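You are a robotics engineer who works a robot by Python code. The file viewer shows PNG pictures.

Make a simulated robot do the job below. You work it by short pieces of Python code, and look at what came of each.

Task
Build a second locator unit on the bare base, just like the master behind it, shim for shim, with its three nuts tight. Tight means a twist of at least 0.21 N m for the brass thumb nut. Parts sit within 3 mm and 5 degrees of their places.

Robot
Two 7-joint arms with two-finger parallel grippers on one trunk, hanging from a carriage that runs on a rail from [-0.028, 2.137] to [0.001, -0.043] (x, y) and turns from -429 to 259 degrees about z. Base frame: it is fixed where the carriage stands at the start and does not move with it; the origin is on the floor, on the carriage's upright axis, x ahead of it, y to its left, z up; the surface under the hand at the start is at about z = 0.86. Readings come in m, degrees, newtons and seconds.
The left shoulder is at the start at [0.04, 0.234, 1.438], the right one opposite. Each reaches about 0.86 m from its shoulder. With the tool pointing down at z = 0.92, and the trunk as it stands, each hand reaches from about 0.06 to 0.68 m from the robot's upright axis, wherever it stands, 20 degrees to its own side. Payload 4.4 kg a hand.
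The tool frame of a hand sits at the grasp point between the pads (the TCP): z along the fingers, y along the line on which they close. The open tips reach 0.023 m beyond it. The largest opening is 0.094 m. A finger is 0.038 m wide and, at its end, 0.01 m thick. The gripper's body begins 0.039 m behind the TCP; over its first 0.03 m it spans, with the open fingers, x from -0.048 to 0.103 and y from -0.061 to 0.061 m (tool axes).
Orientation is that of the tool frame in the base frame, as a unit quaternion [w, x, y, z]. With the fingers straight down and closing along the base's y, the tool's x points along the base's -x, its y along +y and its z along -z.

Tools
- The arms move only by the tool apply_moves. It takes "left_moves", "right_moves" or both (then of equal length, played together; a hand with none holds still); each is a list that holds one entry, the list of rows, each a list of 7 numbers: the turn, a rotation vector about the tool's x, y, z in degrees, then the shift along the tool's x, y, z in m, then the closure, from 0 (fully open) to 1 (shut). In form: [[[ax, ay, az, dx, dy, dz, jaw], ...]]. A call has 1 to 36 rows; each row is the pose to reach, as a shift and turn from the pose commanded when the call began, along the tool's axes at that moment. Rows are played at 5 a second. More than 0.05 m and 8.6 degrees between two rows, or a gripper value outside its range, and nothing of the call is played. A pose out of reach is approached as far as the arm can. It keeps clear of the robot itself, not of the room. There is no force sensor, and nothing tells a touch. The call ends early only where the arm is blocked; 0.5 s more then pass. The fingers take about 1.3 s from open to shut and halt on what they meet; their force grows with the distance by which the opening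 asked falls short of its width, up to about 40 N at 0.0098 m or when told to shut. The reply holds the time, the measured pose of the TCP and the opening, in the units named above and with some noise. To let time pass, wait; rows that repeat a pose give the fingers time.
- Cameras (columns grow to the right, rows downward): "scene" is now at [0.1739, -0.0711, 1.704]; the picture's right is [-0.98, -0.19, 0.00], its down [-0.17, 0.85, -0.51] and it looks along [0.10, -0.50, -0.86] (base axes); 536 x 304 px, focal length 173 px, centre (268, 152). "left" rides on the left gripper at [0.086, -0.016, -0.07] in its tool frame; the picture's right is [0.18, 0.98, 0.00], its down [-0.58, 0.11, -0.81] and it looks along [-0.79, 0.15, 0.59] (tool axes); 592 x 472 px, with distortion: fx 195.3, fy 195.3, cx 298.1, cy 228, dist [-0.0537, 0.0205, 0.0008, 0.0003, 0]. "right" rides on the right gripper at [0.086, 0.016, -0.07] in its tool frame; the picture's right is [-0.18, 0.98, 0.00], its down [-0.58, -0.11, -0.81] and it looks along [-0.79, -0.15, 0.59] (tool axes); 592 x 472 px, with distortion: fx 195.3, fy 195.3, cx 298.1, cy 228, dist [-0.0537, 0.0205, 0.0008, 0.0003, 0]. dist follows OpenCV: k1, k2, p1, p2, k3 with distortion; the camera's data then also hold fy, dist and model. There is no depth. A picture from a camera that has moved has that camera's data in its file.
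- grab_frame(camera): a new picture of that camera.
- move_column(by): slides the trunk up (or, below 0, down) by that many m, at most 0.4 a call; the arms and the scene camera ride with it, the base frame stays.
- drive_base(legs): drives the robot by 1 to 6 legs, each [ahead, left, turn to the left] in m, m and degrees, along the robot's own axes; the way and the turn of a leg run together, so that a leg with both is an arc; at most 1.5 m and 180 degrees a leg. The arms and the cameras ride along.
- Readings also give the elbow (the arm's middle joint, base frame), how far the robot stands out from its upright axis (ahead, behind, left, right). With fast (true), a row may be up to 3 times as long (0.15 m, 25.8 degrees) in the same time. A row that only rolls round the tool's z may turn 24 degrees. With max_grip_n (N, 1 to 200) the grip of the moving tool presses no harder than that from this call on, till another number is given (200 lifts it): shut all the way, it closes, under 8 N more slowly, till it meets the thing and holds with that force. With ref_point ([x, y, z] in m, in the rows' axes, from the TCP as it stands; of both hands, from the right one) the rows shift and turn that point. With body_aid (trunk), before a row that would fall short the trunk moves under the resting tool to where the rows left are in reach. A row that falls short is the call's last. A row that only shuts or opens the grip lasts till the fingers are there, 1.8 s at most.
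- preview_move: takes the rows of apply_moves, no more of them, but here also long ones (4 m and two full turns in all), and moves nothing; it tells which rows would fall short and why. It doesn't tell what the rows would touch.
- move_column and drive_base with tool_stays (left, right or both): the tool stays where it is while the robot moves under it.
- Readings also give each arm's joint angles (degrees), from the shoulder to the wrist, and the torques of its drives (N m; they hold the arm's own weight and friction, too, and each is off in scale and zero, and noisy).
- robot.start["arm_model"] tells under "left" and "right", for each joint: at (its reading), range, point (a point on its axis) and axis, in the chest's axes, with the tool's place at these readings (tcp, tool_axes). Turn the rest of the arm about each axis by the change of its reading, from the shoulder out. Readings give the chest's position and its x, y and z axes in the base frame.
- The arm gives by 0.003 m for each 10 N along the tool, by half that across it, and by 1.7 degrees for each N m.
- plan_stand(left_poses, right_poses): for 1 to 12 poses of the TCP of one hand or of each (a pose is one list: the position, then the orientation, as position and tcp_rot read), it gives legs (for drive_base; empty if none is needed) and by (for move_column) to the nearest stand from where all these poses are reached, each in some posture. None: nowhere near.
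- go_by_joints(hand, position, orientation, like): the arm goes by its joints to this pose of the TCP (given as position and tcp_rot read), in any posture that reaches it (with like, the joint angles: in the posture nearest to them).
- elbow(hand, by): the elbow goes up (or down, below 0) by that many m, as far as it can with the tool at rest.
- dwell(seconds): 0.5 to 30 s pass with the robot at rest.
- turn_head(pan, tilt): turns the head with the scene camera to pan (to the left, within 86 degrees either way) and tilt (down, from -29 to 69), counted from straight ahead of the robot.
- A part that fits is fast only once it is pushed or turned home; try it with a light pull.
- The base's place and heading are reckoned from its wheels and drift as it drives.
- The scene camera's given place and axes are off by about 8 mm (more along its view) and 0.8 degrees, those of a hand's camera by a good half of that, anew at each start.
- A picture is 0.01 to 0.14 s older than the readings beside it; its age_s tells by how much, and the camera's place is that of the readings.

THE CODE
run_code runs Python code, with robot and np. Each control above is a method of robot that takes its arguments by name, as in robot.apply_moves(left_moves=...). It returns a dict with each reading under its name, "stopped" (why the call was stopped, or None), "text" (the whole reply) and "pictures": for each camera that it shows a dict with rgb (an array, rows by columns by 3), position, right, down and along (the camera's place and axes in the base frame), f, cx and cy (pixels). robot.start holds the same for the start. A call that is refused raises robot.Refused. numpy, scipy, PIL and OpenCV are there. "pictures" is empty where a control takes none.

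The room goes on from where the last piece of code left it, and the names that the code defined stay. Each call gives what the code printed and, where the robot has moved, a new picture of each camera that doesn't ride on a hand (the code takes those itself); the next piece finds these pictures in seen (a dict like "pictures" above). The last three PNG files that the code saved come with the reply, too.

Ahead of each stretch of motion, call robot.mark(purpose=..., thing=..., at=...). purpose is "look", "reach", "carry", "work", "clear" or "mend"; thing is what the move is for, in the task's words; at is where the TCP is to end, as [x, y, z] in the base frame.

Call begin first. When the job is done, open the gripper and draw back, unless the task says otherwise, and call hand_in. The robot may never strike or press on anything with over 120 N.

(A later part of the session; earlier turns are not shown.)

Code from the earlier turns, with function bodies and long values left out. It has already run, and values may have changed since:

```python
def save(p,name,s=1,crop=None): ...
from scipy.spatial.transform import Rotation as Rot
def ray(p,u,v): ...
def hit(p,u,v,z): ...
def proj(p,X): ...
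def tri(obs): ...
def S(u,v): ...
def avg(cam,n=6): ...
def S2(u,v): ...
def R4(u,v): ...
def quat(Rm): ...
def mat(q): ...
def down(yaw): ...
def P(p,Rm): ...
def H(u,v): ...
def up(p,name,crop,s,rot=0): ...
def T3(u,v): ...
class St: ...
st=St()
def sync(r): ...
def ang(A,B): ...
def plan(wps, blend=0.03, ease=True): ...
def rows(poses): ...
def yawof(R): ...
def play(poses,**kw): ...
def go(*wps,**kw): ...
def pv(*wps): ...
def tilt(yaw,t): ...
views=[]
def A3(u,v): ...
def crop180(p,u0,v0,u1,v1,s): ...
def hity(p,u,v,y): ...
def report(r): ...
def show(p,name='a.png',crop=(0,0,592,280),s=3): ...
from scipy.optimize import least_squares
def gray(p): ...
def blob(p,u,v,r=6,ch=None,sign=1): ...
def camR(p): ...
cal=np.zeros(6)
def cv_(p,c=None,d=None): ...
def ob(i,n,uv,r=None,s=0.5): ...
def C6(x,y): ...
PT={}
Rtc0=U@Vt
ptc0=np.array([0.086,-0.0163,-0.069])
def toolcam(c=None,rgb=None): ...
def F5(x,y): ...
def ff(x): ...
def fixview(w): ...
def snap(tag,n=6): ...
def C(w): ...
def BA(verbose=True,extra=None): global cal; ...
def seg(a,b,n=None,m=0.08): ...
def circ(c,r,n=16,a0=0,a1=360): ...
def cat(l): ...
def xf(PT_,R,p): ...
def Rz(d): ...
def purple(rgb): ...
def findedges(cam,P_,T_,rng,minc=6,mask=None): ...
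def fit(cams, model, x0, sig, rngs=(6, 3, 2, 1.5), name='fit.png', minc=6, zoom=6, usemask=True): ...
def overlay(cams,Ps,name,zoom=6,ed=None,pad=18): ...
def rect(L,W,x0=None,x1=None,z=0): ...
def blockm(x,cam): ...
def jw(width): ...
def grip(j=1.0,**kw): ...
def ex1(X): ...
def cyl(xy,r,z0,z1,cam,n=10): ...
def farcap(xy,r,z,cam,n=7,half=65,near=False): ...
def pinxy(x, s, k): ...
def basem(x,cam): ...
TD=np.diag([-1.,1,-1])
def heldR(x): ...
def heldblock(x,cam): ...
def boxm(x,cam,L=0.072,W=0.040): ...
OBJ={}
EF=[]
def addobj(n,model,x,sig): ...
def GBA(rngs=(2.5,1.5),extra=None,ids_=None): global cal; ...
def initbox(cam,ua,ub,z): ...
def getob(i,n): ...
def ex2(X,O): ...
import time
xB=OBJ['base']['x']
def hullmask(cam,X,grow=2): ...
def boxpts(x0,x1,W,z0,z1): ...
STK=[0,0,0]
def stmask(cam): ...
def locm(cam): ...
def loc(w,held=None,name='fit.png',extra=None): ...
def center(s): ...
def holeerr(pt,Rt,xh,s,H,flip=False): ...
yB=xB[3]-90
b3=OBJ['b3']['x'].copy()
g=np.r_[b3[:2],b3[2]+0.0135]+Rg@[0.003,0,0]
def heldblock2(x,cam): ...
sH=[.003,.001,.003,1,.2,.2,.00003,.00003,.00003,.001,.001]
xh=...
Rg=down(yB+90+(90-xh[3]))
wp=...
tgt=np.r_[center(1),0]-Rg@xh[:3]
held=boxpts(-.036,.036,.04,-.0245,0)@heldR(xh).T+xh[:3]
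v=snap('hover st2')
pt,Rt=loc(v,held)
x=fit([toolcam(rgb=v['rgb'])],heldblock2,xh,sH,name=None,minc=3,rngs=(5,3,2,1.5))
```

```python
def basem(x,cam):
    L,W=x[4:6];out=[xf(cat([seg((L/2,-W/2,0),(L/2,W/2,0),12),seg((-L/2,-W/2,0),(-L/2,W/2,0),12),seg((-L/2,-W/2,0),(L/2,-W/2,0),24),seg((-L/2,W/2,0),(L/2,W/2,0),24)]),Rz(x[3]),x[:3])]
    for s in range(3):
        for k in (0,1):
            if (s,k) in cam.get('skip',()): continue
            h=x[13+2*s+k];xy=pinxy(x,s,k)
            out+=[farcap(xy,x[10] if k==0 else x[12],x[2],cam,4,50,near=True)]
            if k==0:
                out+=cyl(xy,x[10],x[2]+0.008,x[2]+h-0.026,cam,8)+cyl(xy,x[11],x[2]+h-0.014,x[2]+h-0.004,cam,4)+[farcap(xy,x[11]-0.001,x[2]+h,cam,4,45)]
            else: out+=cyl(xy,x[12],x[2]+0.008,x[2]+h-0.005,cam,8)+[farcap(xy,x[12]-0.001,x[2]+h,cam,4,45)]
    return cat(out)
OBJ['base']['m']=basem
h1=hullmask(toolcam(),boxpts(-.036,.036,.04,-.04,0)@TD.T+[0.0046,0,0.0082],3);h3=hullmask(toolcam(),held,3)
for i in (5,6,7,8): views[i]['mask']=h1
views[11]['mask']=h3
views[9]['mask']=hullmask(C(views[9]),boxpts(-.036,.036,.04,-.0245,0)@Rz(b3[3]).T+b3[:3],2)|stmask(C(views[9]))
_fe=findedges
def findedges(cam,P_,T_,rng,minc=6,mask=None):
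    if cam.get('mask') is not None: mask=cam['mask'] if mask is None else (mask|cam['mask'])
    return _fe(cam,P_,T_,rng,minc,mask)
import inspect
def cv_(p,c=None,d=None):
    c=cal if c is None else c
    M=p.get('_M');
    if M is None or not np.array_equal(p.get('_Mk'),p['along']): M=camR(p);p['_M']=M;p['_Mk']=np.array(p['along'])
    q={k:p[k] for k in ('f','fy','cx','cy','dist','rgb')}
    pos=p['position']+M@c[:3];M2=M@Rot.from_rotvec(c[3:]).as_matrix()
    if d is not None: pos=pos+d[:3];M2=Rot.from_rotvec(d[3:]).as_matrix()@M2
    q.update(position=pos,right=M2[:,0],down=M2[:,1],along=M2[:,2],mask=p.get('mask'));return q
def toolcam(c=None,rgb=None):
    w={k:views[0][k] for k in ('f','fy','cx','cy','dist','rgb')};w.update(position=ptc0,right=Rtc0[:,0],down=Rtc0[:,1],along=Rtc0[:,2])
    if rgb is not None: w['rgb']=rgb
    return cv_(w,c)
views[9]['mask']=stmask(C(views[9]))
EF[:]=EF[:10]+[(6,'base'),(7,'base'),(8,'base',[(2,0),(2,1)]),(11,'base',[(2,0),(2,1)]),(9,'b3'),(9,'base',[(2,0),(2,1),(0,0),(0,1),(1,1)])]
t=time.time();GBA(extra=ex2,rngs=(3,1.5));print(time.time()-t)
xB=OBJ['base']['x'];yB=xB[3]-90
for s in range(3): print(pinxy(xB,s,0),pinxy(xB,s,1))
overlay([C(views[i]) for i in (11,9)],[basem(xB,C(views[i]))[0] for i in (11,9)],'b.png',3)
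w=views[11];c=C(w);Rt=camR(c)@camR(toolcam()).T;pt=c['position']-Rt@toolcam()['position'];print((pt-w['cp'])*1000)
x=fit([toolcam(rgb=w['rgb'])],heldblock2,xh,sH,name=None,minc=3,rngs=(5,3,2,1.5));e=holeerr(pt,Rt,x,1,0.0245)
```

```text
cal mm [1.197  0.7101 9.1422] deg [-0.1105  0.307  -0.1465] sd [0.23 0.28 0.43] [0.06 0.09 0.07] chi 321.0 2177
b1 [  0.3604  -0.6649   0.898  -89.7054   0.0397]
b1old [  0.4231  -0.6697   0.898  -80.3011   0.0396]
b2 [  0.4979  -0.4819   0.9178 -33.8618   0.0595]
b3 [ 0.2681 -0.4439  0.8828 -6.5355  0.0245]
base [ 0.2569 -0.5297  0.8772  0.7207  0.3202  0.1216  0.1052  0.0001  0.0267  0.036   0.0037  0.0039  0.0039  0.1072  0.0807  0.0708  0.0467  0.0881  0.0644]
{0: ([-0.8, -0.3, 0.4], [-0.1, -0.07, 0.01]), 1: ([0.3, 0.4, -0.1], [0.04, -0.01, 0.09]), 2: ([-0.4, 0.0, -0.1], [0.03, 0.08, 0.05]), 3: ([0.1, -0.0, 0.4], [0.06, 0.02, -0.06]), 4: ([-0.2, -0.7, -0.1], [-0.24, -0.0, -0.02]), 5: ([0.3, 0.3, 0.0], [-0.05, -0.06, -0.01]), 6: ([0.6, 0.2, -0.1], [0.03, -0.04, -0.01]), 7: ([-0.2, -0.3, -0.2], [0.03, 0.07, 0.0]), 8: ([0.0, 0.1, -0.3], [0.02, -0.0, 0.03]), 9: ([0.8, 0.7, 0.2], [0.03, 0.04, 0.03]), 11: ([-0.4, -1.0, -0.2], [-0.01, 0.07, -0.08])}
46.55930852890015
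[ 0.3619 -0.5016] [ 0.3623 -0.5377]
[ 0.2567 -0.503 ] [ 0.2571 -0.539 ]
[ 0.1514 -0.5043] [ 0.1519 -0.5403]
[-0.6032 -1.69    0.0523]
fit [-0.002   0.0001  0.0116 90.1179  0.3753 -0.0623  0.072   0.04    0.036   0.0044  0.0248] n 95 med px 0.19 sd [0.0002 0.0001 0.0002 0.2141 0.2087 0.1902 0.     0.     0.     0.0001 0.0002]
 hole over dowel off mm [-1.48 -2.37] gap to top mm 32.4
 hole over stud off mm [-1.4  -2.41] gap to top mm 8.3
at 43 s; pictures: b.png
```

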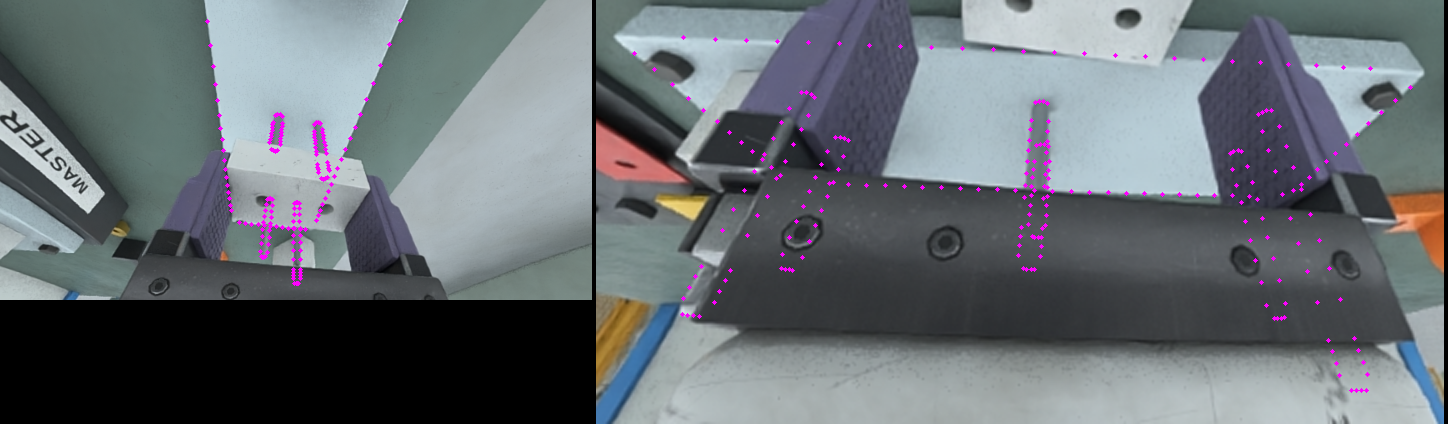

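```python
xh=x.copy();xh[4:6]=0;xh[0]=-0.0022
def locm(cam):
    x=xB;L,W=x[4:6]
    out=[xf(cat([seg((L/2,-W/2,0),(L/2,W/2,0),12),seg((-L/2,-W/2,0),(-L/2,W/2,0),12),seg((-L/2,-W/2,0),(L/2,-W/2,0),24),seg((-L/2,W/2,0),(L/2,W/2,0),24)]),Rz(x[3]),x[:3])];low=[np.ones(len(out[0][0]),bool)]
    for s in range(3):
        for k in (0,1):
            h=x[13+2*s+k];xy=pinxy(x,s,k);z0=x[2]+STK[s]+0.005;o=[]
            if STK[s]==0: o+=[farcap(xy,x[10] if k==0 else x[12],x[2],cam,4,50,near=True)]
            if k==0:
                if z0<x[2]+h-0.028: o+=cyl(xy,x[10],z0,x[2]+h-0.024,cam,10)
                o+=cyl(xy,x[11],x[2]+h-0.014,x[2]+h-0.004,cam,4)+[farcap(xy,x[11]-0.001,x[2]+h,cam,4,45)]
            elif z0<x[2]+h-0.008: o+=cyl(xy,x[12],z0,x[2]+h-0.005,cam,8)
            out+=o;low+=[np.zeros(len(a[0]),bool) for a in o]
    return (*cat(out),np.concatenate(low))
go(dict(p=st.p+[0.0012,0.0024,-0.0035],R=Rz(0.15)@st.R,v=0.02))
v=snap('near st2');pt,Rt=loc(v,held);e=holeerr(pt,Rt,xh,1,0.0245)
```

```text
t 43.5 p [ 0.2531 -0.5184  0.9893] err mm [-2.4  1.   0.5] rot err [0.23 0.12 0.21] w 0.0721 stop None
  q [53.1, 77.9, -100.4, 111.5, 61.1, -51.1, 162.1] elb [0.4779, -0.4157, 1.3623] tq [10.57, 11.54, 4.55, 2.11, 0.22, -0.04, -0.04] cz 1.4366
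  !! ["left joints allow a turn about the tool's z of: [340.0, -10.0]"]
view 12 near st2 tool-cmd mm [-2.9  0.1  0.5] read-cmd [-2.4  1.   0.5]
loc n 77 med px 0.12 vis-cmd mm [-2.7 -0.4 -0. ] rot [0.22 0.11 0.1 ]
 hole over dowel off mm [-1.78  1.41] gap to top mm 28.7
 hole over stud off mm [-1.98  1.37] gap to top mm 4.8
at 44 s; pictures: scene, fit.png
```

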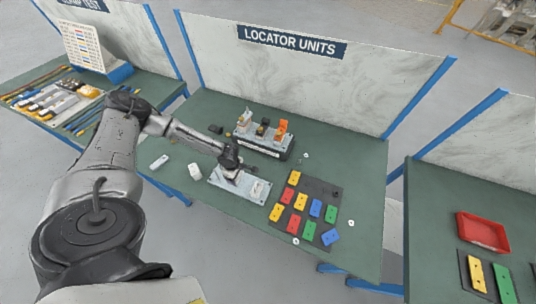

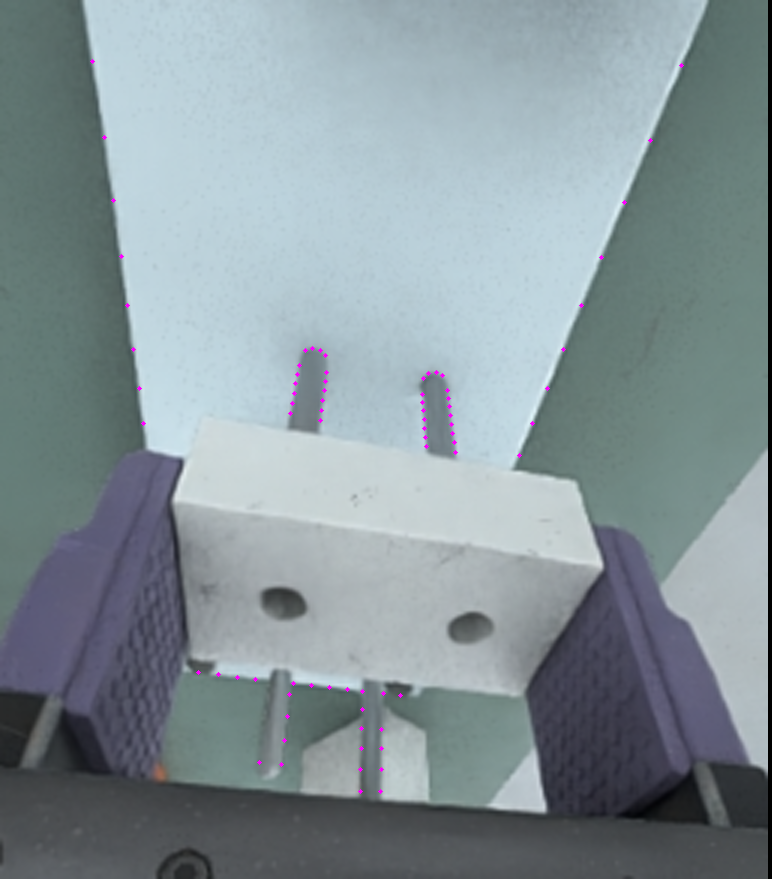

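```python
go(dict(p=st.p+[0,0,-0.0035],v=0.02))
v=snap('near st2 b');pt,Rt=loc(v,held,name=None);e=holeerr(pt,Rt,xh,1,0.0245)
```

```text
t 44.2 p [ 0.2532 -0.5186  0.9892] err mm [-2.3  0.8  3.9] rot err [0.69 0.23 0.09] w 0.0721 stop None
  q [53.1, 77.8, -100.3, 111.1, 61.9, -51.3, 161.5] elb [0.4763, -0.4175, 1.367] tq [9.18, 9.43, 3.46, -1.4, -0.3, 0.03, -0.11] cz 1.4368
  !! ["left joints allow a turn about the tool's z of: [340.0, -10.0]"]
view 13 near st2 b tool-cmd mm [-1.9  0.3  4.1] read-cmd [-2.3  0.8  3.9]
loc n 80 med px 0.16 vis-cmd mm [-2.3 -0.3  3.2] rot [0.57 0.18 0.17]
 hole over dowel off mm [-1.4   1.73] gap to top mm 28.3
 hole over stud off mm [-1.64  1.69] gap to top mm 4.6
at 44 s; pictures: scene
```

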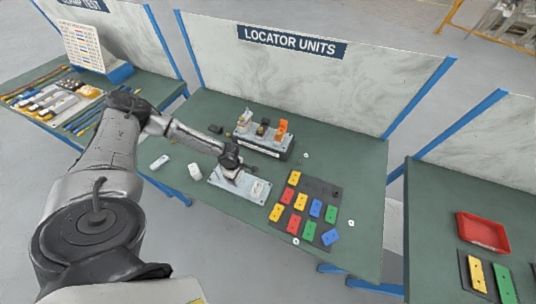

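```python
robot.mark(purpose='mend',thing='the 24 mm riser block',at=[0.2555,-0.5194,0.992])
xB[15]=0.9525-xB[2]
p=st.p.copy()
go(dict(p=[p[0],p[1],1.001],v=0.05,b=0),dict(p=[p[0],p[1],0.9915],v=0.03))
v=snap('near st2 c');pt,Rt=loc(v,held,name=None)
x=fit([toolcam(rgb=v['rgb'])],heldblock2,xh,[.003,.001,.003,1,1,1,.00003,.00003,.00003,.001,.001],name=None,minc=3,rngs=(5,3,2,1.5));e=holeerr(pt,Rt,xh,1,0.0245)
```

```text
t 45.6 p [ 0.2539 -0.5199  0.9919] err mm [-1.6 -0.5  0.4] rot err [0.23 0.23 0.09] w 0.0721 stop None
  q [53.0, 78.2, -99.7, 111.5, 61.6, -51.5, 161.5] elb [0.4757, -0.4142, 1.3707] tq [10.7, 10.98, 4.8, 1.74, 0.14, -0.03, -0.03] cz 1.4366
  !! ["left joints allow a turn about the tool's z of: [340.0, -10.0]"]
view 14 near st2 c tool-cmd mm [-1.6 -1.   0.8] read-cmd [-1.6 -0.5  0.4]
loc n 70 med px 0.14 vis-cmd mm [-1.8 -2.5  0.2] rot [0.19 0.17 0.11]
fit [-0.0022  0.0002  0.0118 90.2676  0.3958  0.1413  0.072   0.04    0.036   0.0044  0.0249] n 96 med px 0.15 sd [0.0002 0.0001 0.0002 0.2995 0.1859 0.3206 0.     0.     0.     0.0001 0.0002]
 hole over dowel off mm [-0.95 -0.72] gap to top mm 31.7
 hole over stud off mm [-1.15 -0.76] gap to top mm 3.2
at 46 s; pictures: scene
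```

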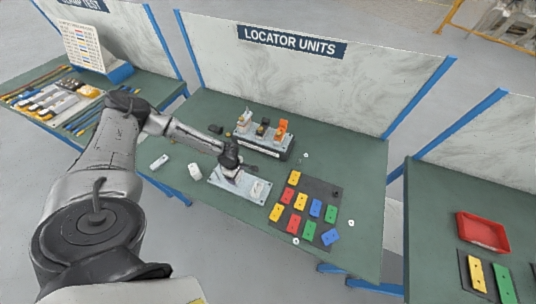

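```python
robot.mark(purpose='carry',thing='the 24 mm riser block',at=[0.2563,-0.519,0.9165])
p=st.p.copy()
go(dict(p=p+[0.0009,0.0004,-0.003],v=0.015,b=0.001),dict(p=p+[0.001,0.0004,-0.009],v=0.02))
v=snap('on st2');pt,Rt=loc(v,held,name=None);e=holeerr(pt,Rt,xh,1,0.0245)
```

```text
t 46.6 p [ 0.2561 -0.519   0.9813] err mm [-0.4  0.  -1.2] rot err [0.23 0.12 0.09] w 0.0721 stop None
  q [51.9, 77.4, -100.0, 110.3, 60.8, -50.4, 161.9] elb [0.4777, -0.4186, 1.3605] tq [10.7, 11.24, 4.66, 2.48, 0.23, -0.07, -0.01] cz 1.4366
  !! ["left joints allow a turn about the tool's z of: [340.0, -10.0]"]
view 15 on st2 tool-cmd mm [-0.5 -0.3 -0.6] read-cmd [-0.4  0.  -1.2]
loc n 76 med px 0.16 vis-cmd mm [-1.6 -1.3 -1.2] rot [0.17 0.09 0.13]
 hole over dowel off mm [0.29 0.88] gap to top mm 21.2
 hole over stud off mm [0.07 0.83] gap to top mm -7.2
at 47 s; pictures: scene
```

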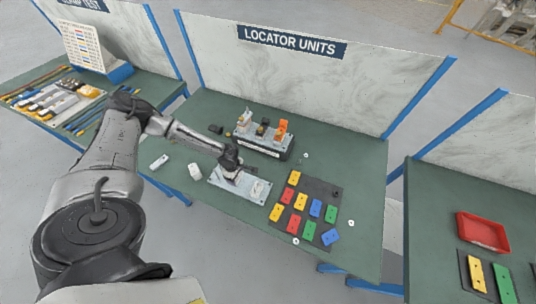

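```python
p=st.p+[-0.0002,-0.0005,0]
go(dict(p=[p[0],p[1],0.955],v=0.04),dict(p=[p[0],p[1],0.9175],v=0.05))
v=snap('down2');show(v,'b.png')
err=np.array(st.r['left_position'])-st.p
assert abs(err[2])<0.002
STK[1]=0.0245
robot.mark(purpose='clear',thing='the 24 mm riser block',at=st.p.tolist())
grip(0.0)
b2=OBJ['b2']['x'].copy()
Rg=down(b2[3]);g=np.r_[b2[:2],b2[2]+0.0125]
robot.mark(purpose='reach',thing='the 60 mm riser block',at=g.tolist())
go(dict(p=[p[0],p[1],1.0],b=0.04,v=0.15),dict(p=[0.37,-0.505,1.035],R=down(-12),b=0.05),dict(p=g+[-0.005,0,0.085],R=Rg,jaw=jw(0.07),b=0.04),dict(p=g+[0,0,0.028],v=0.1))
v=snap('hover b2');x=fit([C(v)],boxm,b2,[.004,.004,.002,3,.0005]);print(b2,'in tool',v['wR'].T@(x[:3]-v['wp']),x[3]-yawof(v['wR']))
```

```text
t 48.9 p [ 0.2554 -0.5194  0.9165] err mm [-0.9  0.1 -1. ] rot err [0.11 0.12 0.32] w 0.0721 stop None
  q [46.2, 70.5, -100.7, 100.4, 58.4, -43.9, 162.7] elb [0.4525, -0.4303, 1.3278] tq [11.87, 10.68, 4.64, 2.73, 0.2, 0.14, -0.05] cz 1.4366
  !! ["left joints allow a turn about the tool's z of: [350.0, -10.0]"]
view 16 down2 tool-cmd mm [-1.  -0.9 -0.6] read-cmd [-0.9  0.1 -1. ]
t 49.9 p [ 0.254  -0.5207  0.9188] err mm [-2.3 -1.2  1.3] rot err [0.23 0.   0.09] w 0.094 stop None
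  q [46.2, 70.4, -100.6, 100.4, 58.3, -44.0, 162.7] elb [0.4517, -0.4275, 1.3254] tq [10.21, 12.06, 3.43, 1.02, 0.19, -0.1, -0.08] cz 1.4366
  !! ["left joints allow a turn about the tool's z of: [350.0, -10.0]"]
t 53.0 p [ 0.4969 -0.4825  0.958 ] err mm [-1.  -0.6 -0.3] rot err [ 0.11 -0.03  0.15] w 0.0699 stop None
  q [40.0, 91.6, -106.7, 91.2, 90.5, -23.3, 81.9] elb [0.5224, -0.3535, 1.4201] tq [6.13, 17.64, 2.18, -1.96, 0.13, -0.19, -0.02] cz 1.4407
  !! ["left joints allow a turn about the tool's z of: [250.0, -90.0]"]
view 17 hover b2 tool-cmd mm [-1.2 -1.2 -0.1] read-cmd [-1.  -0.6 -0.3]
fit [  0.4982  -0.4824   0.9186 -34.0038   0.0595] n 115 med px 0.14 sd [0.0001 0.0001 0.0001 0.1034 0.0003]
[  0.4979  -0.4819   0.9178 -33.8618   0.0595] in tool [-0.0009  0.0014  0.0395] -0.21483531608412676
at 53 s; pictures: scene, b.png, fit.png
```

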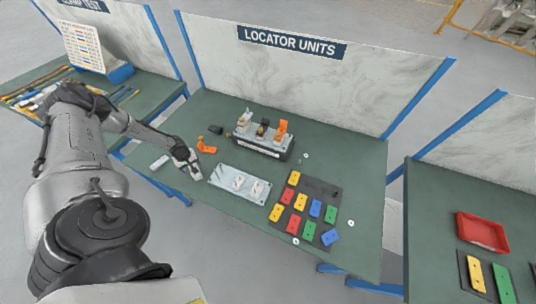

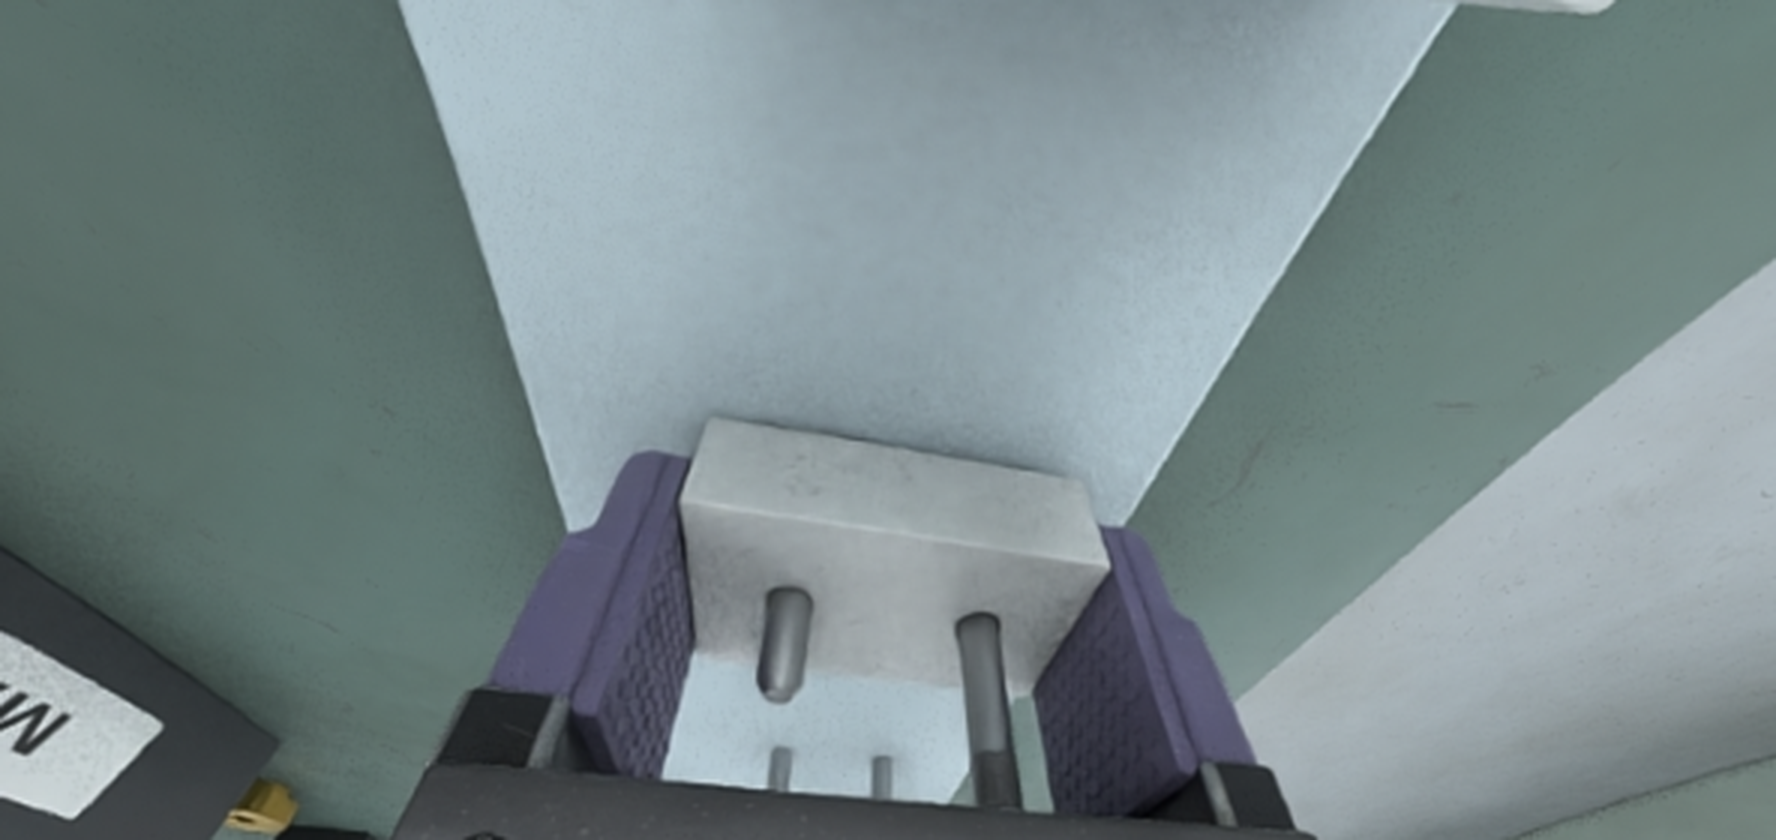

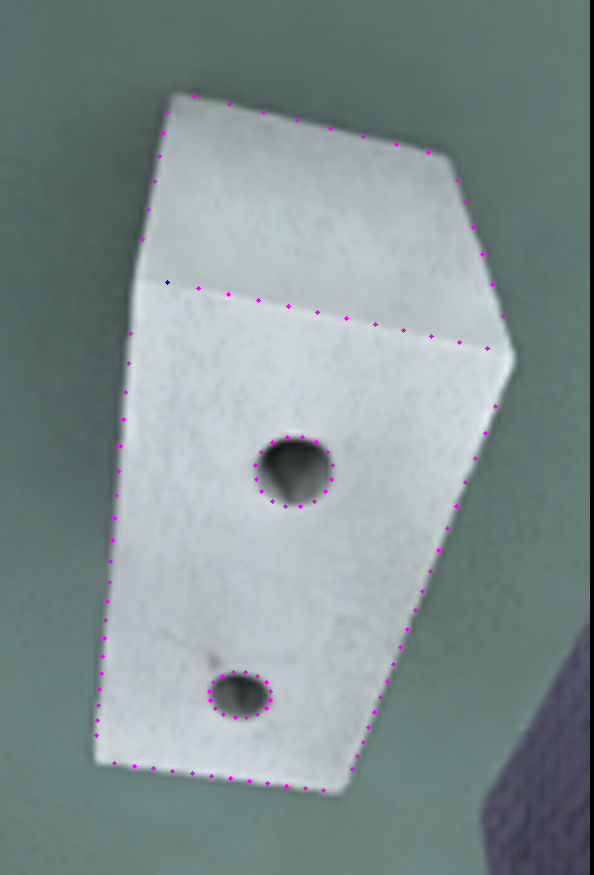

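```python
d=x[:3]-v['wp']
go(dict(p=st.p+[d[0]*0.7,d[1]*0.7,d[2]+0.0115],R=Rz(-0.2)@st.R,v=0.06))
robot.mark(purpose='carry',thing='the 60 mm riser block',at=[0.362,-0.5196,0.951])
grip(1.0)
v=snap('grip b2')
xh=fit([toolcam(rgb=v['rgb'])],heldblock,[0,0,0.0115,0,0,0,0.072,0.040,0.036,0.0045,0.0595],sH,name='b.png',minc=3,rngs=(5,3,2,1.5));xh[4:6]=0
xB[13]=0.987-xB[2];xB[17]=0.9665-xB[2]
def hoverpose(s,xh,H,gap,yaw=None):
    Rg=down(yB-xh[3]) if yaw is None else down(yaw)
    t=np.r_[center(s),0]-Rg@xh[:3];t[2]=xB[2]+xB[13+2*s]+xh[2]+H+gap;return t,Rg
tgt,Rg=hoverpose(0,xh,0.0595,0.011);tgt[:2]+=[0.0007,0.0007]
go(dict(p=st.p+[0,0,0.10],b=0.06,v=0.17),dict(p=tgt+[0.04,0.01,0.022],R=down(-80),b=0.03),dict(p=tgt+[0,0,0.02],R=Rg,b=0.008,v=0.1),dict(p=tgt,v=0.04))
held=boxpts(-.036,.036,.04,-.0595,0)@heldR(xh).T+xh[:3]
v=snap('hover st1');pt,Rt=loc(v,held)
x=fit([toolcam(rgb=v['rgb'])],heldblock,xh,[.003,.001,.003,1,1,1,.00003,.00003,.00003,.001,.001],name=None,minc=3,rngs=(5,3,2,1.5));e=holeerr(pt,Rt,xh,0,0.0595)
```

```text
t 54.2 p [ 0.4979 -0.4798  0.9302] err mm [-1.1  1.6 -0.1] rot err [ 0.11 -0.03  0.35] w 0.0699 stop None
  q [37.8, 87.4, -107.9, 86.8, 93.2, -20.0, 80.4] elb [0.5175, -0.3653, 1.3959] tq [6.15, 18.17, 1.6, -2.3, 0.15, -0.09, -0.03] cz 1.4407
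  !! ["left joints allow a turn about the tool's z of: [250.0, -90.0]"]
t 55.7 p [ 0.4979 -0.4798  0.9303] err mm [-1.1  1.6  0. ] rot err [0.14 0.08 0.09] w 0.0395 stop None
  q [37.8, 87.4, -107.8, 86.9, 92.8, -20.0, 80.4] elb [0.5175, -0.3653, 1.3959] tq [6.56, 18.74, 1.78, -2.41, 0.62, -0.22, -0.46] cz 1.4407
  !! ["left joints allow a turn about the tool's z of: [250.0, -90.0]"]
view 18 grip b2 tool-cmd mm [-1.8  0.8 -0.4] read-cmd [-1.1  1.6  0. ]
fit [-0.0006  0.0001  0.0112 -0.0675 -0.2524 -0.1281  0.072   0.04    0.036   0.0043  0.0598] n 111 med px 0.12 sd [0.0001 0.0001 0.0001 0.0996 0.0964 0.1194 0.     0.     0.     0.0001 0.0004]
t 59.9 p [ 0.3594 -0.5171  1.0687] err mm [-3.4  1.3 -0. ] rot err [0.24 0.08 0.18] w 0.0395 stop None
  q [48.0, 96.3, -90.5, 114.6, 74.2, -50.1, 51.5] elb [0.5313, -0.3376, 1.4486] tq [9.52, 16.65, 6.64, 0.54, 0.22, -0.13, -0.08] cz 1.4403
  !! ["left joints allow a turn about the tool's z of: [220.0, -120.0]"]
view 19 hover st1 tool-cmd mm [-2.4  0.9  0.5] read-cmd [-3.4  1.3 -0. ]
loc n 115 med px 0.13 vis-cmd mm [-1.2  0.5  0.6] rot [0.14 0.07 0.13]
fit [-0.0011  0.      0.0114 -0.0395  0.2846  0.1082  0.072   0.04    0.036   0.0045  0.0601] n 104 med px 0.16 sd [0.0001 0.0001 0.0001 0.1188 0.1161 0.1869 0.     0.     0.     0.0001 0.0005]
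 hole over stud off mm [-0.63  1.39] gap to top mm 11.7
 hole over dowel off mm [-0.55  1.43] gap to top mm 40.7
at 60 s; pictures: scene, b.png, fit.png
```

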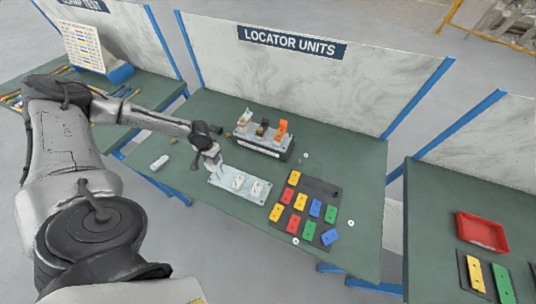

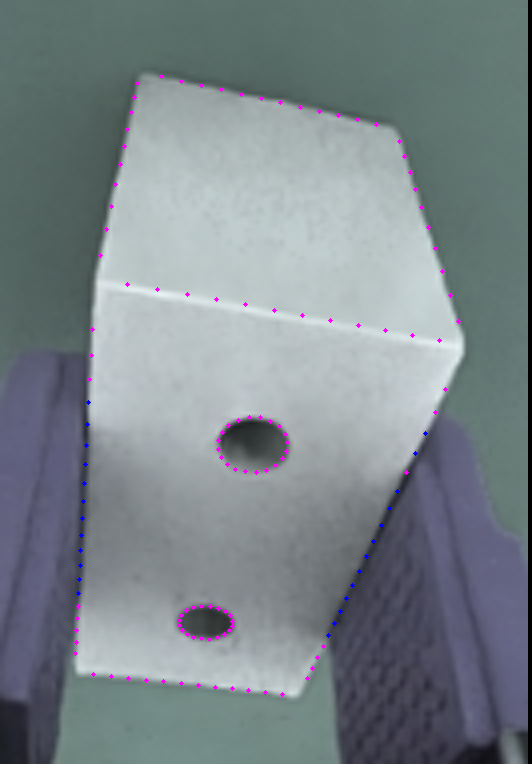

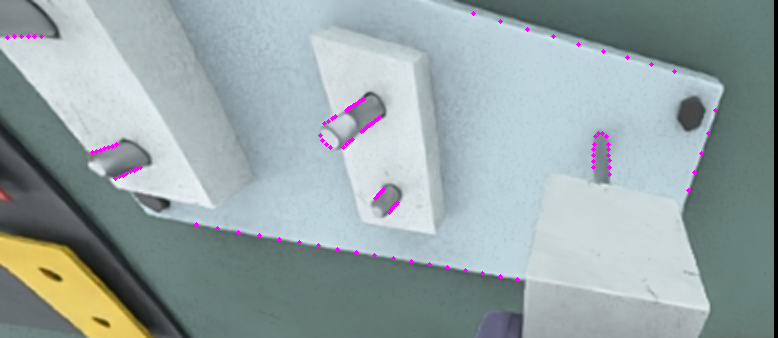

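```python
xh[0]=-0.0009
go(dict(p=st.p+[0.0006,-0.001,-0.0085],v=0.025))
v=snap('near st1');pt,Rt=loc(v,held,name=None);e=holeerr(pt,Rt,xh,0,0.0595)
if np.linalg.norm(e)<0.0012:
    p=st.p-np.r_[e*0.6,0]
    go(dict(p=p+[0,0,-0.003],v=0.015,b=0.001),dict(p=p+[0,0,-0.009],v=0.02))
    v=snap('on st1');pt,Rt=loc(v,held,name=None);e=holeerr(pt,Rt,xh,0,0.0595)
```

```text
t 60.9 p [ 0.364  -0.52    1.0617] err mm [ 0.6 -0.6  1.5] rot err [0.24 0.08 0.18] w 0.0395 stop None
  q [47.5, 95.5, -90.9, 113.3, 74.0, -49.2, 51.2] elb [0.5267, -0.3459, 1.4428] tq [9.05, 16.13, 6.52, 0.32, 0.19, -0.08, -0.03] cz 1.4403
  !! ["left joints allow a turn about the tool's z of: [220.0, -120.0]"]
view 20 near st1 tool-cmd mm [ 0.5 -0.8  1.5] read-cmd [ 0.6 -0.6  1.5]
loc n 110 med px 0.19 vis-cmd mm [ 0.2 -0.6  1.6] rot [0.22 0.1  0.13]
 hole over stud off mm [ 1.31 -1.04] gap to top mm 4.2
 hole over dowel off mm [ 1.38 -1.  ] gap to top mm 33.1
at 61 s; pictures: scene
```

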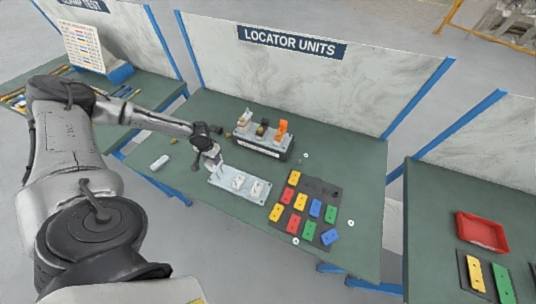

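```python
p=st.p-np.r_[e*0.6,0]
go(dict(p=p+[0,0,-0.0035],v=0.012,b=0.001),dict(p=p+[0,0,-0.009],v=0.015))
v=snap('on st1');pt,Rt=loc(v,held,name=None);e=holeerr(pt,Rt,xh,0,0.0595)
x=fit([toolcam(rgb=v['rgb'])],heldblock,xh,[.003,.001,.003,1,1,1,.00003,.00003,.00003,.001,.001],name=None,minc=3,rngs=(5,3,2,1.5))
```

```text
t 62.4 p [ 0.3612 -0.5191  1.051 ] err mm [-1.3 -0.3 -0.2] rot err [0.24 0.08 0.18] w 0.0395 stop None
  q [46.8, 94.4, -91.5, 112.5, 73.0, -48.0, 52.1] elb [0.5282, -0.348, 1.4416] tq [9.24, 16.5, 6.4, 0.44, 0.15, -0.22, -0.01] cz 1.4403
  !! ["left joints allow a turn about the tool's z of: [220.0, -120.0]"]
view 21 on st1 tool-cmd mm [-1.3 -0.5  0.1] read-cmd [-1.3 -0.3 -0.2]
loc n 108 med px 0.14 vis-cmd mm [-0.7 -0.   0. ] rot [0.18 0.07 0.12]
 hole over stud off mm [-0.29  0.14] gap to top mm -6.4
 hole over dowel off mm [-0.22  0.18] gap to top mm 22.6
fit [-0.001   0.      0.0113 -0.1766  0.3113 -0.0254  0.072   0.04    0.036   0.0045  0.0602] n 105 med px 0.21 sd [0.0001 0.0001 0.0001 0.1327 0.1152 0.1656 0.     0.     0.     0.0001 0.0004]
at 62 s; pictures: scene
```

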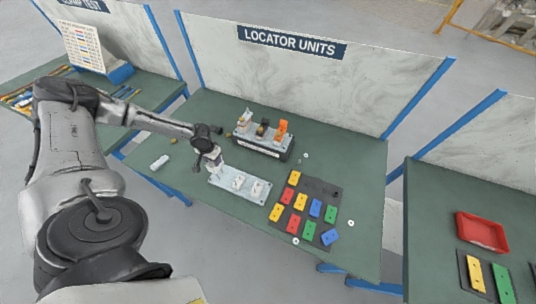

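```python
p=st.p.copy()
go(dict(p=[p[0],p[1],1.022],v=0.04),dict(p=[p[0],p[1],0.952],v=0.06))
v=snap('down1');show(v,'b.png')
err=np.array(st.r['left_position'])-st.p
assert abs(err[2])<0.0025
STK[0]=0.0595
robot.mark(purpose='clear',thing='the 60 mm riser block',at=st.p.tolist())
grip(jw(0.058))
def shimm(x,cam):
    cx,cy,z,yaw,L,W=x
    return xf(cat(rect(L,W)+[circ((-0.018,0,0),0.0045),circ((0.018,0,0),0.0045)]),Rz(yaw),np.array([cx,cy,z]))
SH={}
for n in ('y1','r1'):
    a,b=PT[n+'a'],PT[n+'b'];x0=[*(a+b)/2,np.degrees(np.arctan2(*(b-a)[[1,0]])),0.078,0.045]
    SH[n]=fit([C(views[i]) for i in (0,5,6)],shimm,x0,[.003,.003,.003,3,.004,.004],name='fit.png' if n=='r1' else None,rngs=(4,3,2,1.5))
sc5=avg('scene');save(sc5,'d.png',9,(255,145,375,260))
```

```text
t 65.1 p [ 0.361  -0.5191  0.9511] err mm [-1.5 -0.3 -0.9] rot err [-0.    0.16  0.18] w 0.0395 stop None
  q [39.7, 82.8, -95.5, 99.5, 67.8, -37.3, 55.5] elb [0.4992, -0.3878, 1.38] tq [9.84, 19.0, 4.83, 1.18, 0.24, -0.17, -0.03] cz 1.4403
  !! ["left joints allow a turn about the tool's z of: [230.0, -110.0]"]
view 22 down1 tool-cmd mm [-1.2 -0.6 -0.8] read-cmd [-1.5 -0.3 -0.9]
t 66.6 p [ 0.361  -0.5177  0.9496] err mm [-1.5  1.1 -2.4] rot err [0.08 0.24 0.18] w 0.0577 stop None
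  q [39.5, 82.8, -95.5, 99.7, 67.5, -37.3, 56.0] elb [0.4987, -0.3859, 1.3769] tq [8.16, 14.95, 3.21, -0.19, 0.15, -0.05, -0.02] cz 1.4403
  !! ["left joints allow a turn about the tool's z of: [230.0, -110.0]"]
fit [  0.0086  -0.6697   0.8765 -89.1063   0.0811   0.0447] n 287 med px 0.21 sd [0.0001 0.0002 0.0002 0.1721 0.0003 0.0001]
fit [  0.0062  -0.5652   0.8742 -92.731    0.0797   0.0439] n 288 med px 0.12 sd [0.0001 0.0001 0.0001 0.1108 0.0001 0.0001]
at 67 s; pictures: scene, b.png, fit.png, d.png
```

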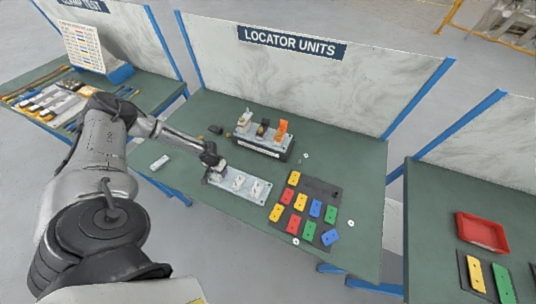

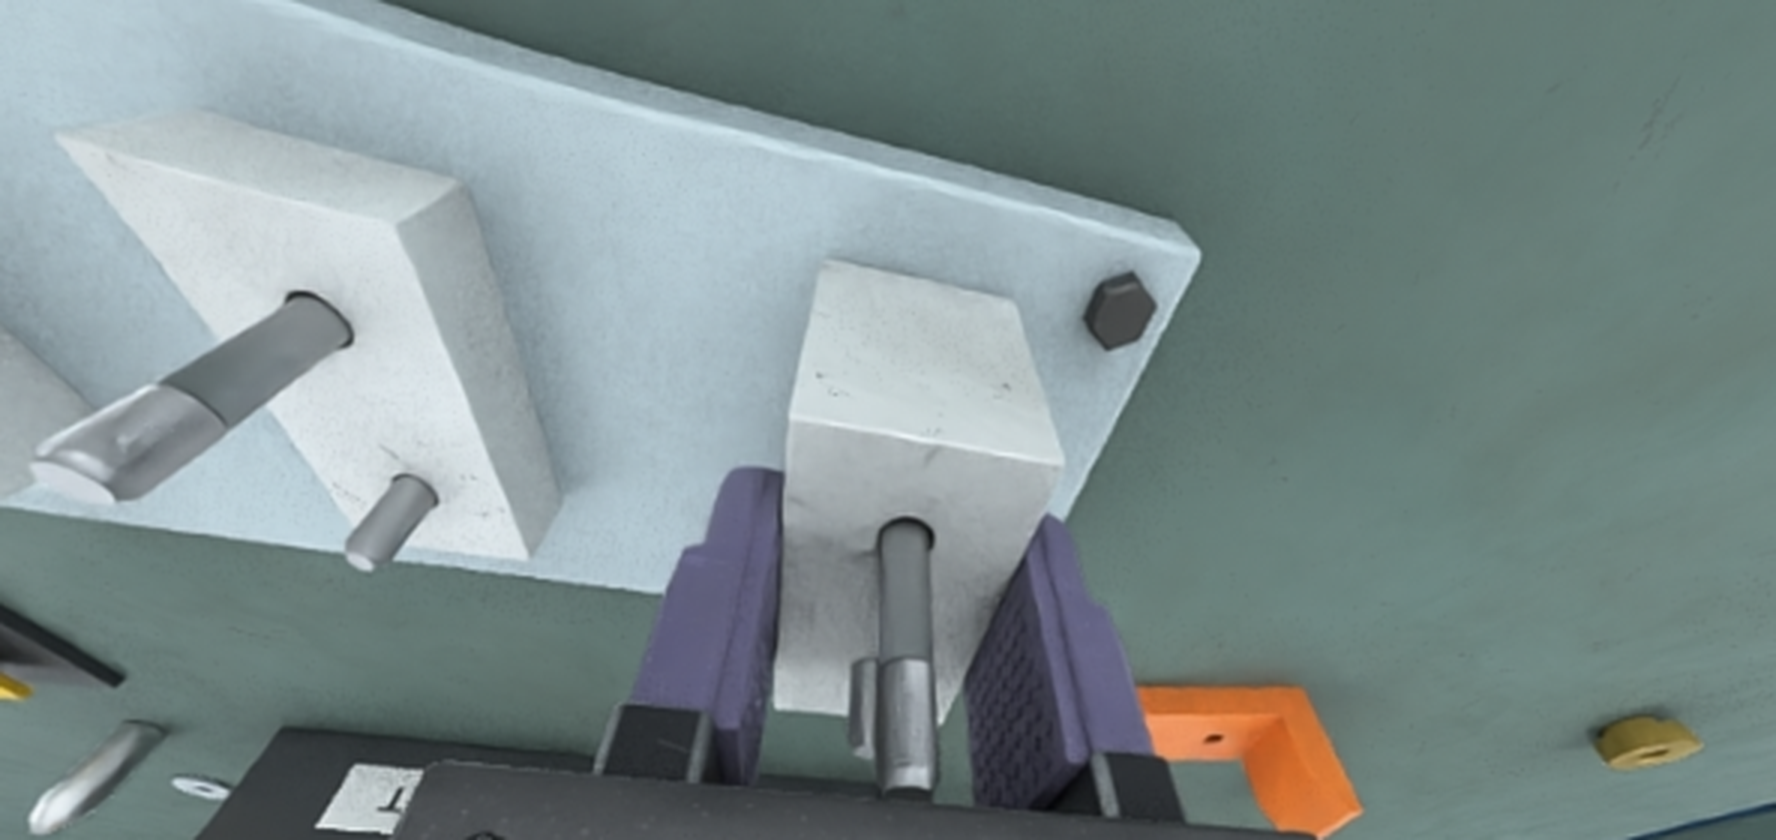

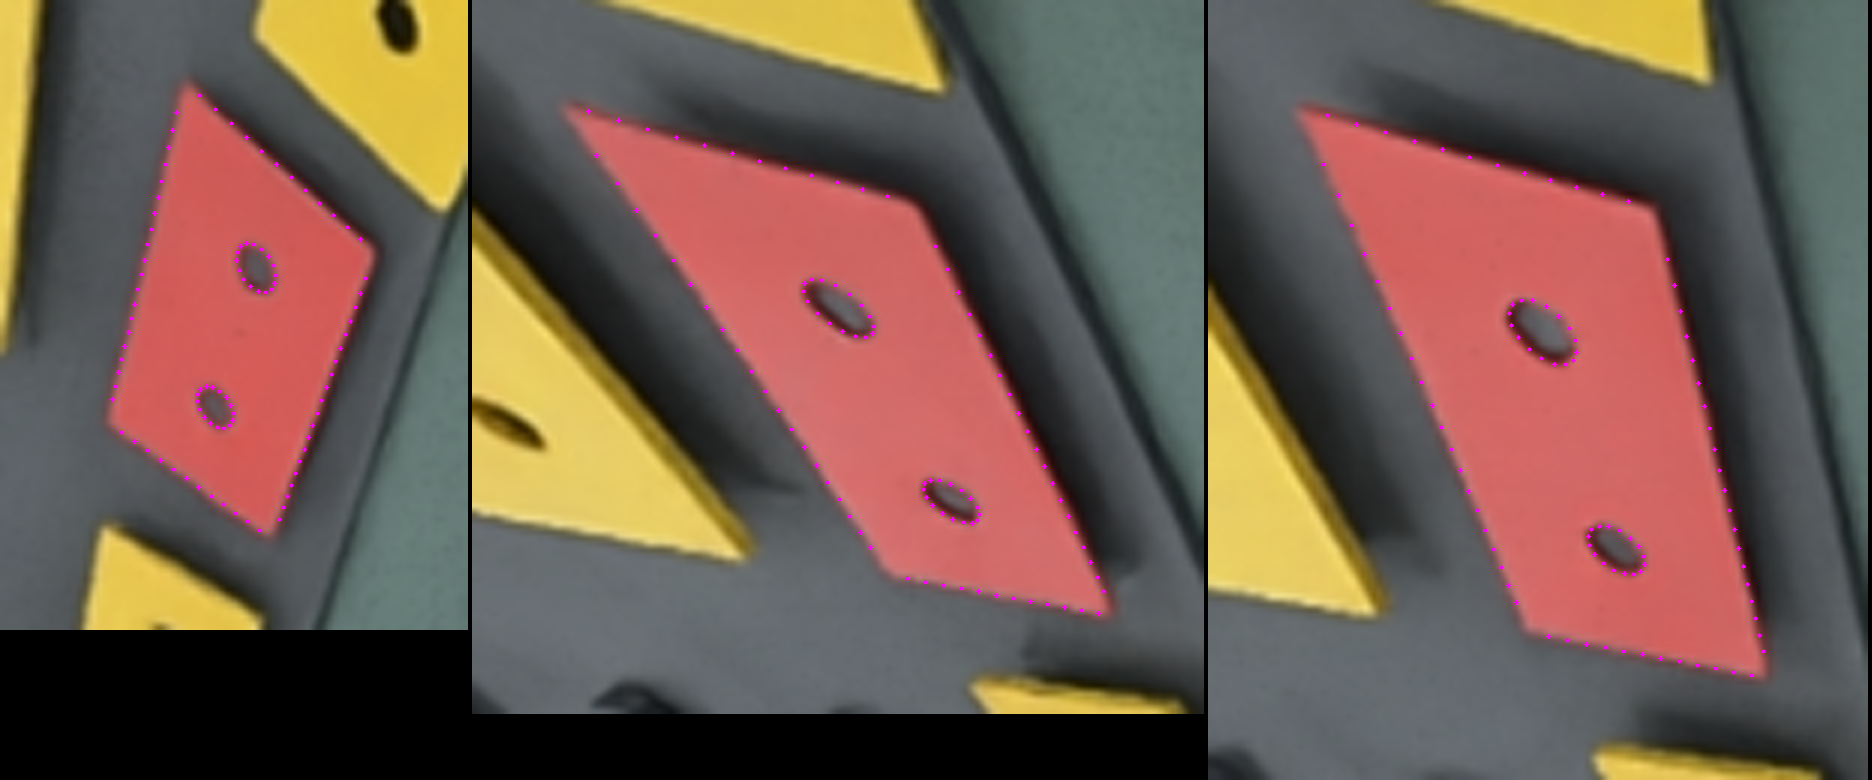

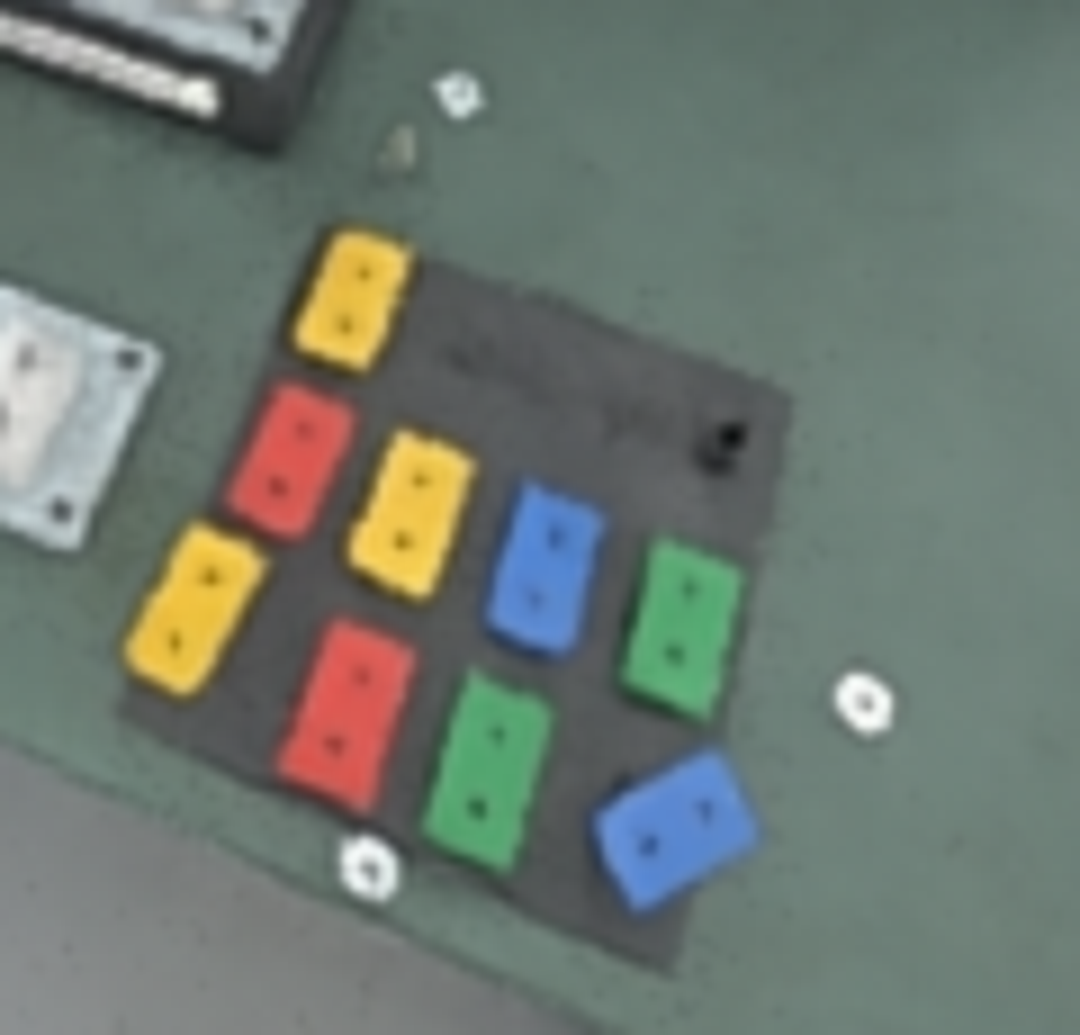

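```python
def D9(x,y): return (255+x/9-.5,145+y/9-.5)
def holes(x): 
    d=Rz(x[3])@[0.018,0,0];return x[:3]-d,x[:3]+d
known=[(D9(345,325),holes(SH['y1'])[0]),(D9(364,273),holes(SH['y1'])[1]),(D9(277,487),holes(SH['r1'])[0]),(D9(304,429),holes(SH['r1'])[1]),(D9(211,576),PT['y2b']),(D9(420,480),PT['y3b']),(D9(129,358),PT['boltTR']),(D9(62,510),PT['boltBR']),(D9(260,28),np.array([0.1085,-0.7705,0.953]))]
def scam(d):
    M=camR(sc5);M=Rot.from_rotvec(d[3:]).as_matrix()@M;q=dict(sc5);q.update(position=sc5['position']+d[:3],right=M[:,0],down=M[:,1],along=M[:,2]);return q
s=least_squares(lambda d:np.r_[(proj(scam(d),np.array([k[1] for k in known]))-np.array([k[0] for k in known])).ravel()/0.4,d[:3]/0.008,d[3:]/0.014],np.zeros(6));print(s.x,s.fun.round(1));SC=scam(s.x)
for n,(a,b,z) in dict(y2=((175,641),(211,576),.8765),y3=((404,541),(420,480),.8765),r2=((335,744),(361,675),.874),bl1=((535,597),(557,537),.875),bl2=((649,846),(706,809),.875),g1=((478,806),(497,734),.875),g2=((675,654),(689,588),.875)).items():
    a=hit(SC,*D9(*a),z);b=hit(SC,*D9(*b),z);SH[n]=np.array([*(a+b)/2,np.degrees(np.arctan2(*(b-a)[[1,0]])),0.08,0.044]);print(n,SH[n],np.linalg.norm(a-b))
WS={n:hit(SC,*D9(*a),0.861) for n,a in dict(w1=(459,94),w2=(370,869),w3=(864,703)).items()};print(WS)
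for n in ('y1','r1','y2','y3','r2','bl1','bl2'):
    x=SH[n];print(n,end=' ');pv(dict(p=st.p+[0,0,0.08]),dict(p=x[:3]+[0,0,0.14],R=down(x[3])),dict(p=x[:3]+[0,0,0.018]))
w=views[22];pt,Rt=loc(w,boxpts(-.036,.036,.04,-.0595,0)@heldR(xh).T+xh[:3],name='fit.png')
o,d=ray(C(w),*T3(74,484));xy=pinxy(xB,1,0);print(o+d*((xy-o[:2])@d[:2]/(d[:2]@d[:2])),xy)
o,d=ray(C(w),*T3(360,561));xy=pinxy(xB,1,1);print(o+d*((xy-o[:2])@d[:2]/(d[:2]@d[:2])),xy)
```

```text
[ 0.0003 -0.0018 -0.0036  0.0047 -0.0047 -0.0163] [-0.8 -0.8 -0.5 -0.7  0.4 -0.4  0.2  0.  -0.3  0.3  0.5 -0.1  0.1 -0.1 -1.2  0.1  1.5  1.8  0.  -0.2 -0.4  0.3 -0.3 -1.2]
y2 [  0.0237  -0.4673   0.8765 -96.224    0.08     0.044 ] 0.038410082568902645
y3 [ -0.0636  -0.5634   0.8765 -85.5167   0.08     0.044 ] 0.03534656310234872
r2 [ -0.0667  -0.4543   0.874  -91.2138   0.08     0.044 ] 0.036401000338878886
bl1 [ -0.1377  -0.5642   0.875  -93.0981   0.08     0.044 ] 0.035430239259339504
bl2 [  -0.2301   -0.4688    0.875  -127.7507    0.08      0.044 ] 0.034754522729675205
g1 [ -0.1388  -0.4558   0.875  -88.1469   0.08     0.044 ] 0.03555982876150948
g2 [ -0.2095  -0.5663   0.875  -88.2476   0.08     0.044 ] 0.03605407996445379
{'w1': array([-0.0048, -0.8408,  0.861 ]), 'w2': array([-0.1017, -0.3926,  0.861 ]), 'w3': array([-0.3066, -0.5691,  0.861 ])}
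y1 15 rows: every row is in reach
r1 15 rows: every row is in reach
y2 14 rows: every row is in reach
y3 16 rows: every row is in reach
r2 16 rows: every row is in reach
bl1 18 rows: every row is in reach
bl2 20 rows: every row is in reach
loc n 84 med px 0.12 vis-cmd mm [-0.1  0.2 -1.8] rot [-0.05  0.18  0.1 ]
[ 0.2566 -0.503   0.9523] [ 0.2567 -0.503 ]
[ 0.2571 -0.539   0.9262] [ 0.2571 -0.539 ]
at 67 s; pictures: scene, fit.png
```

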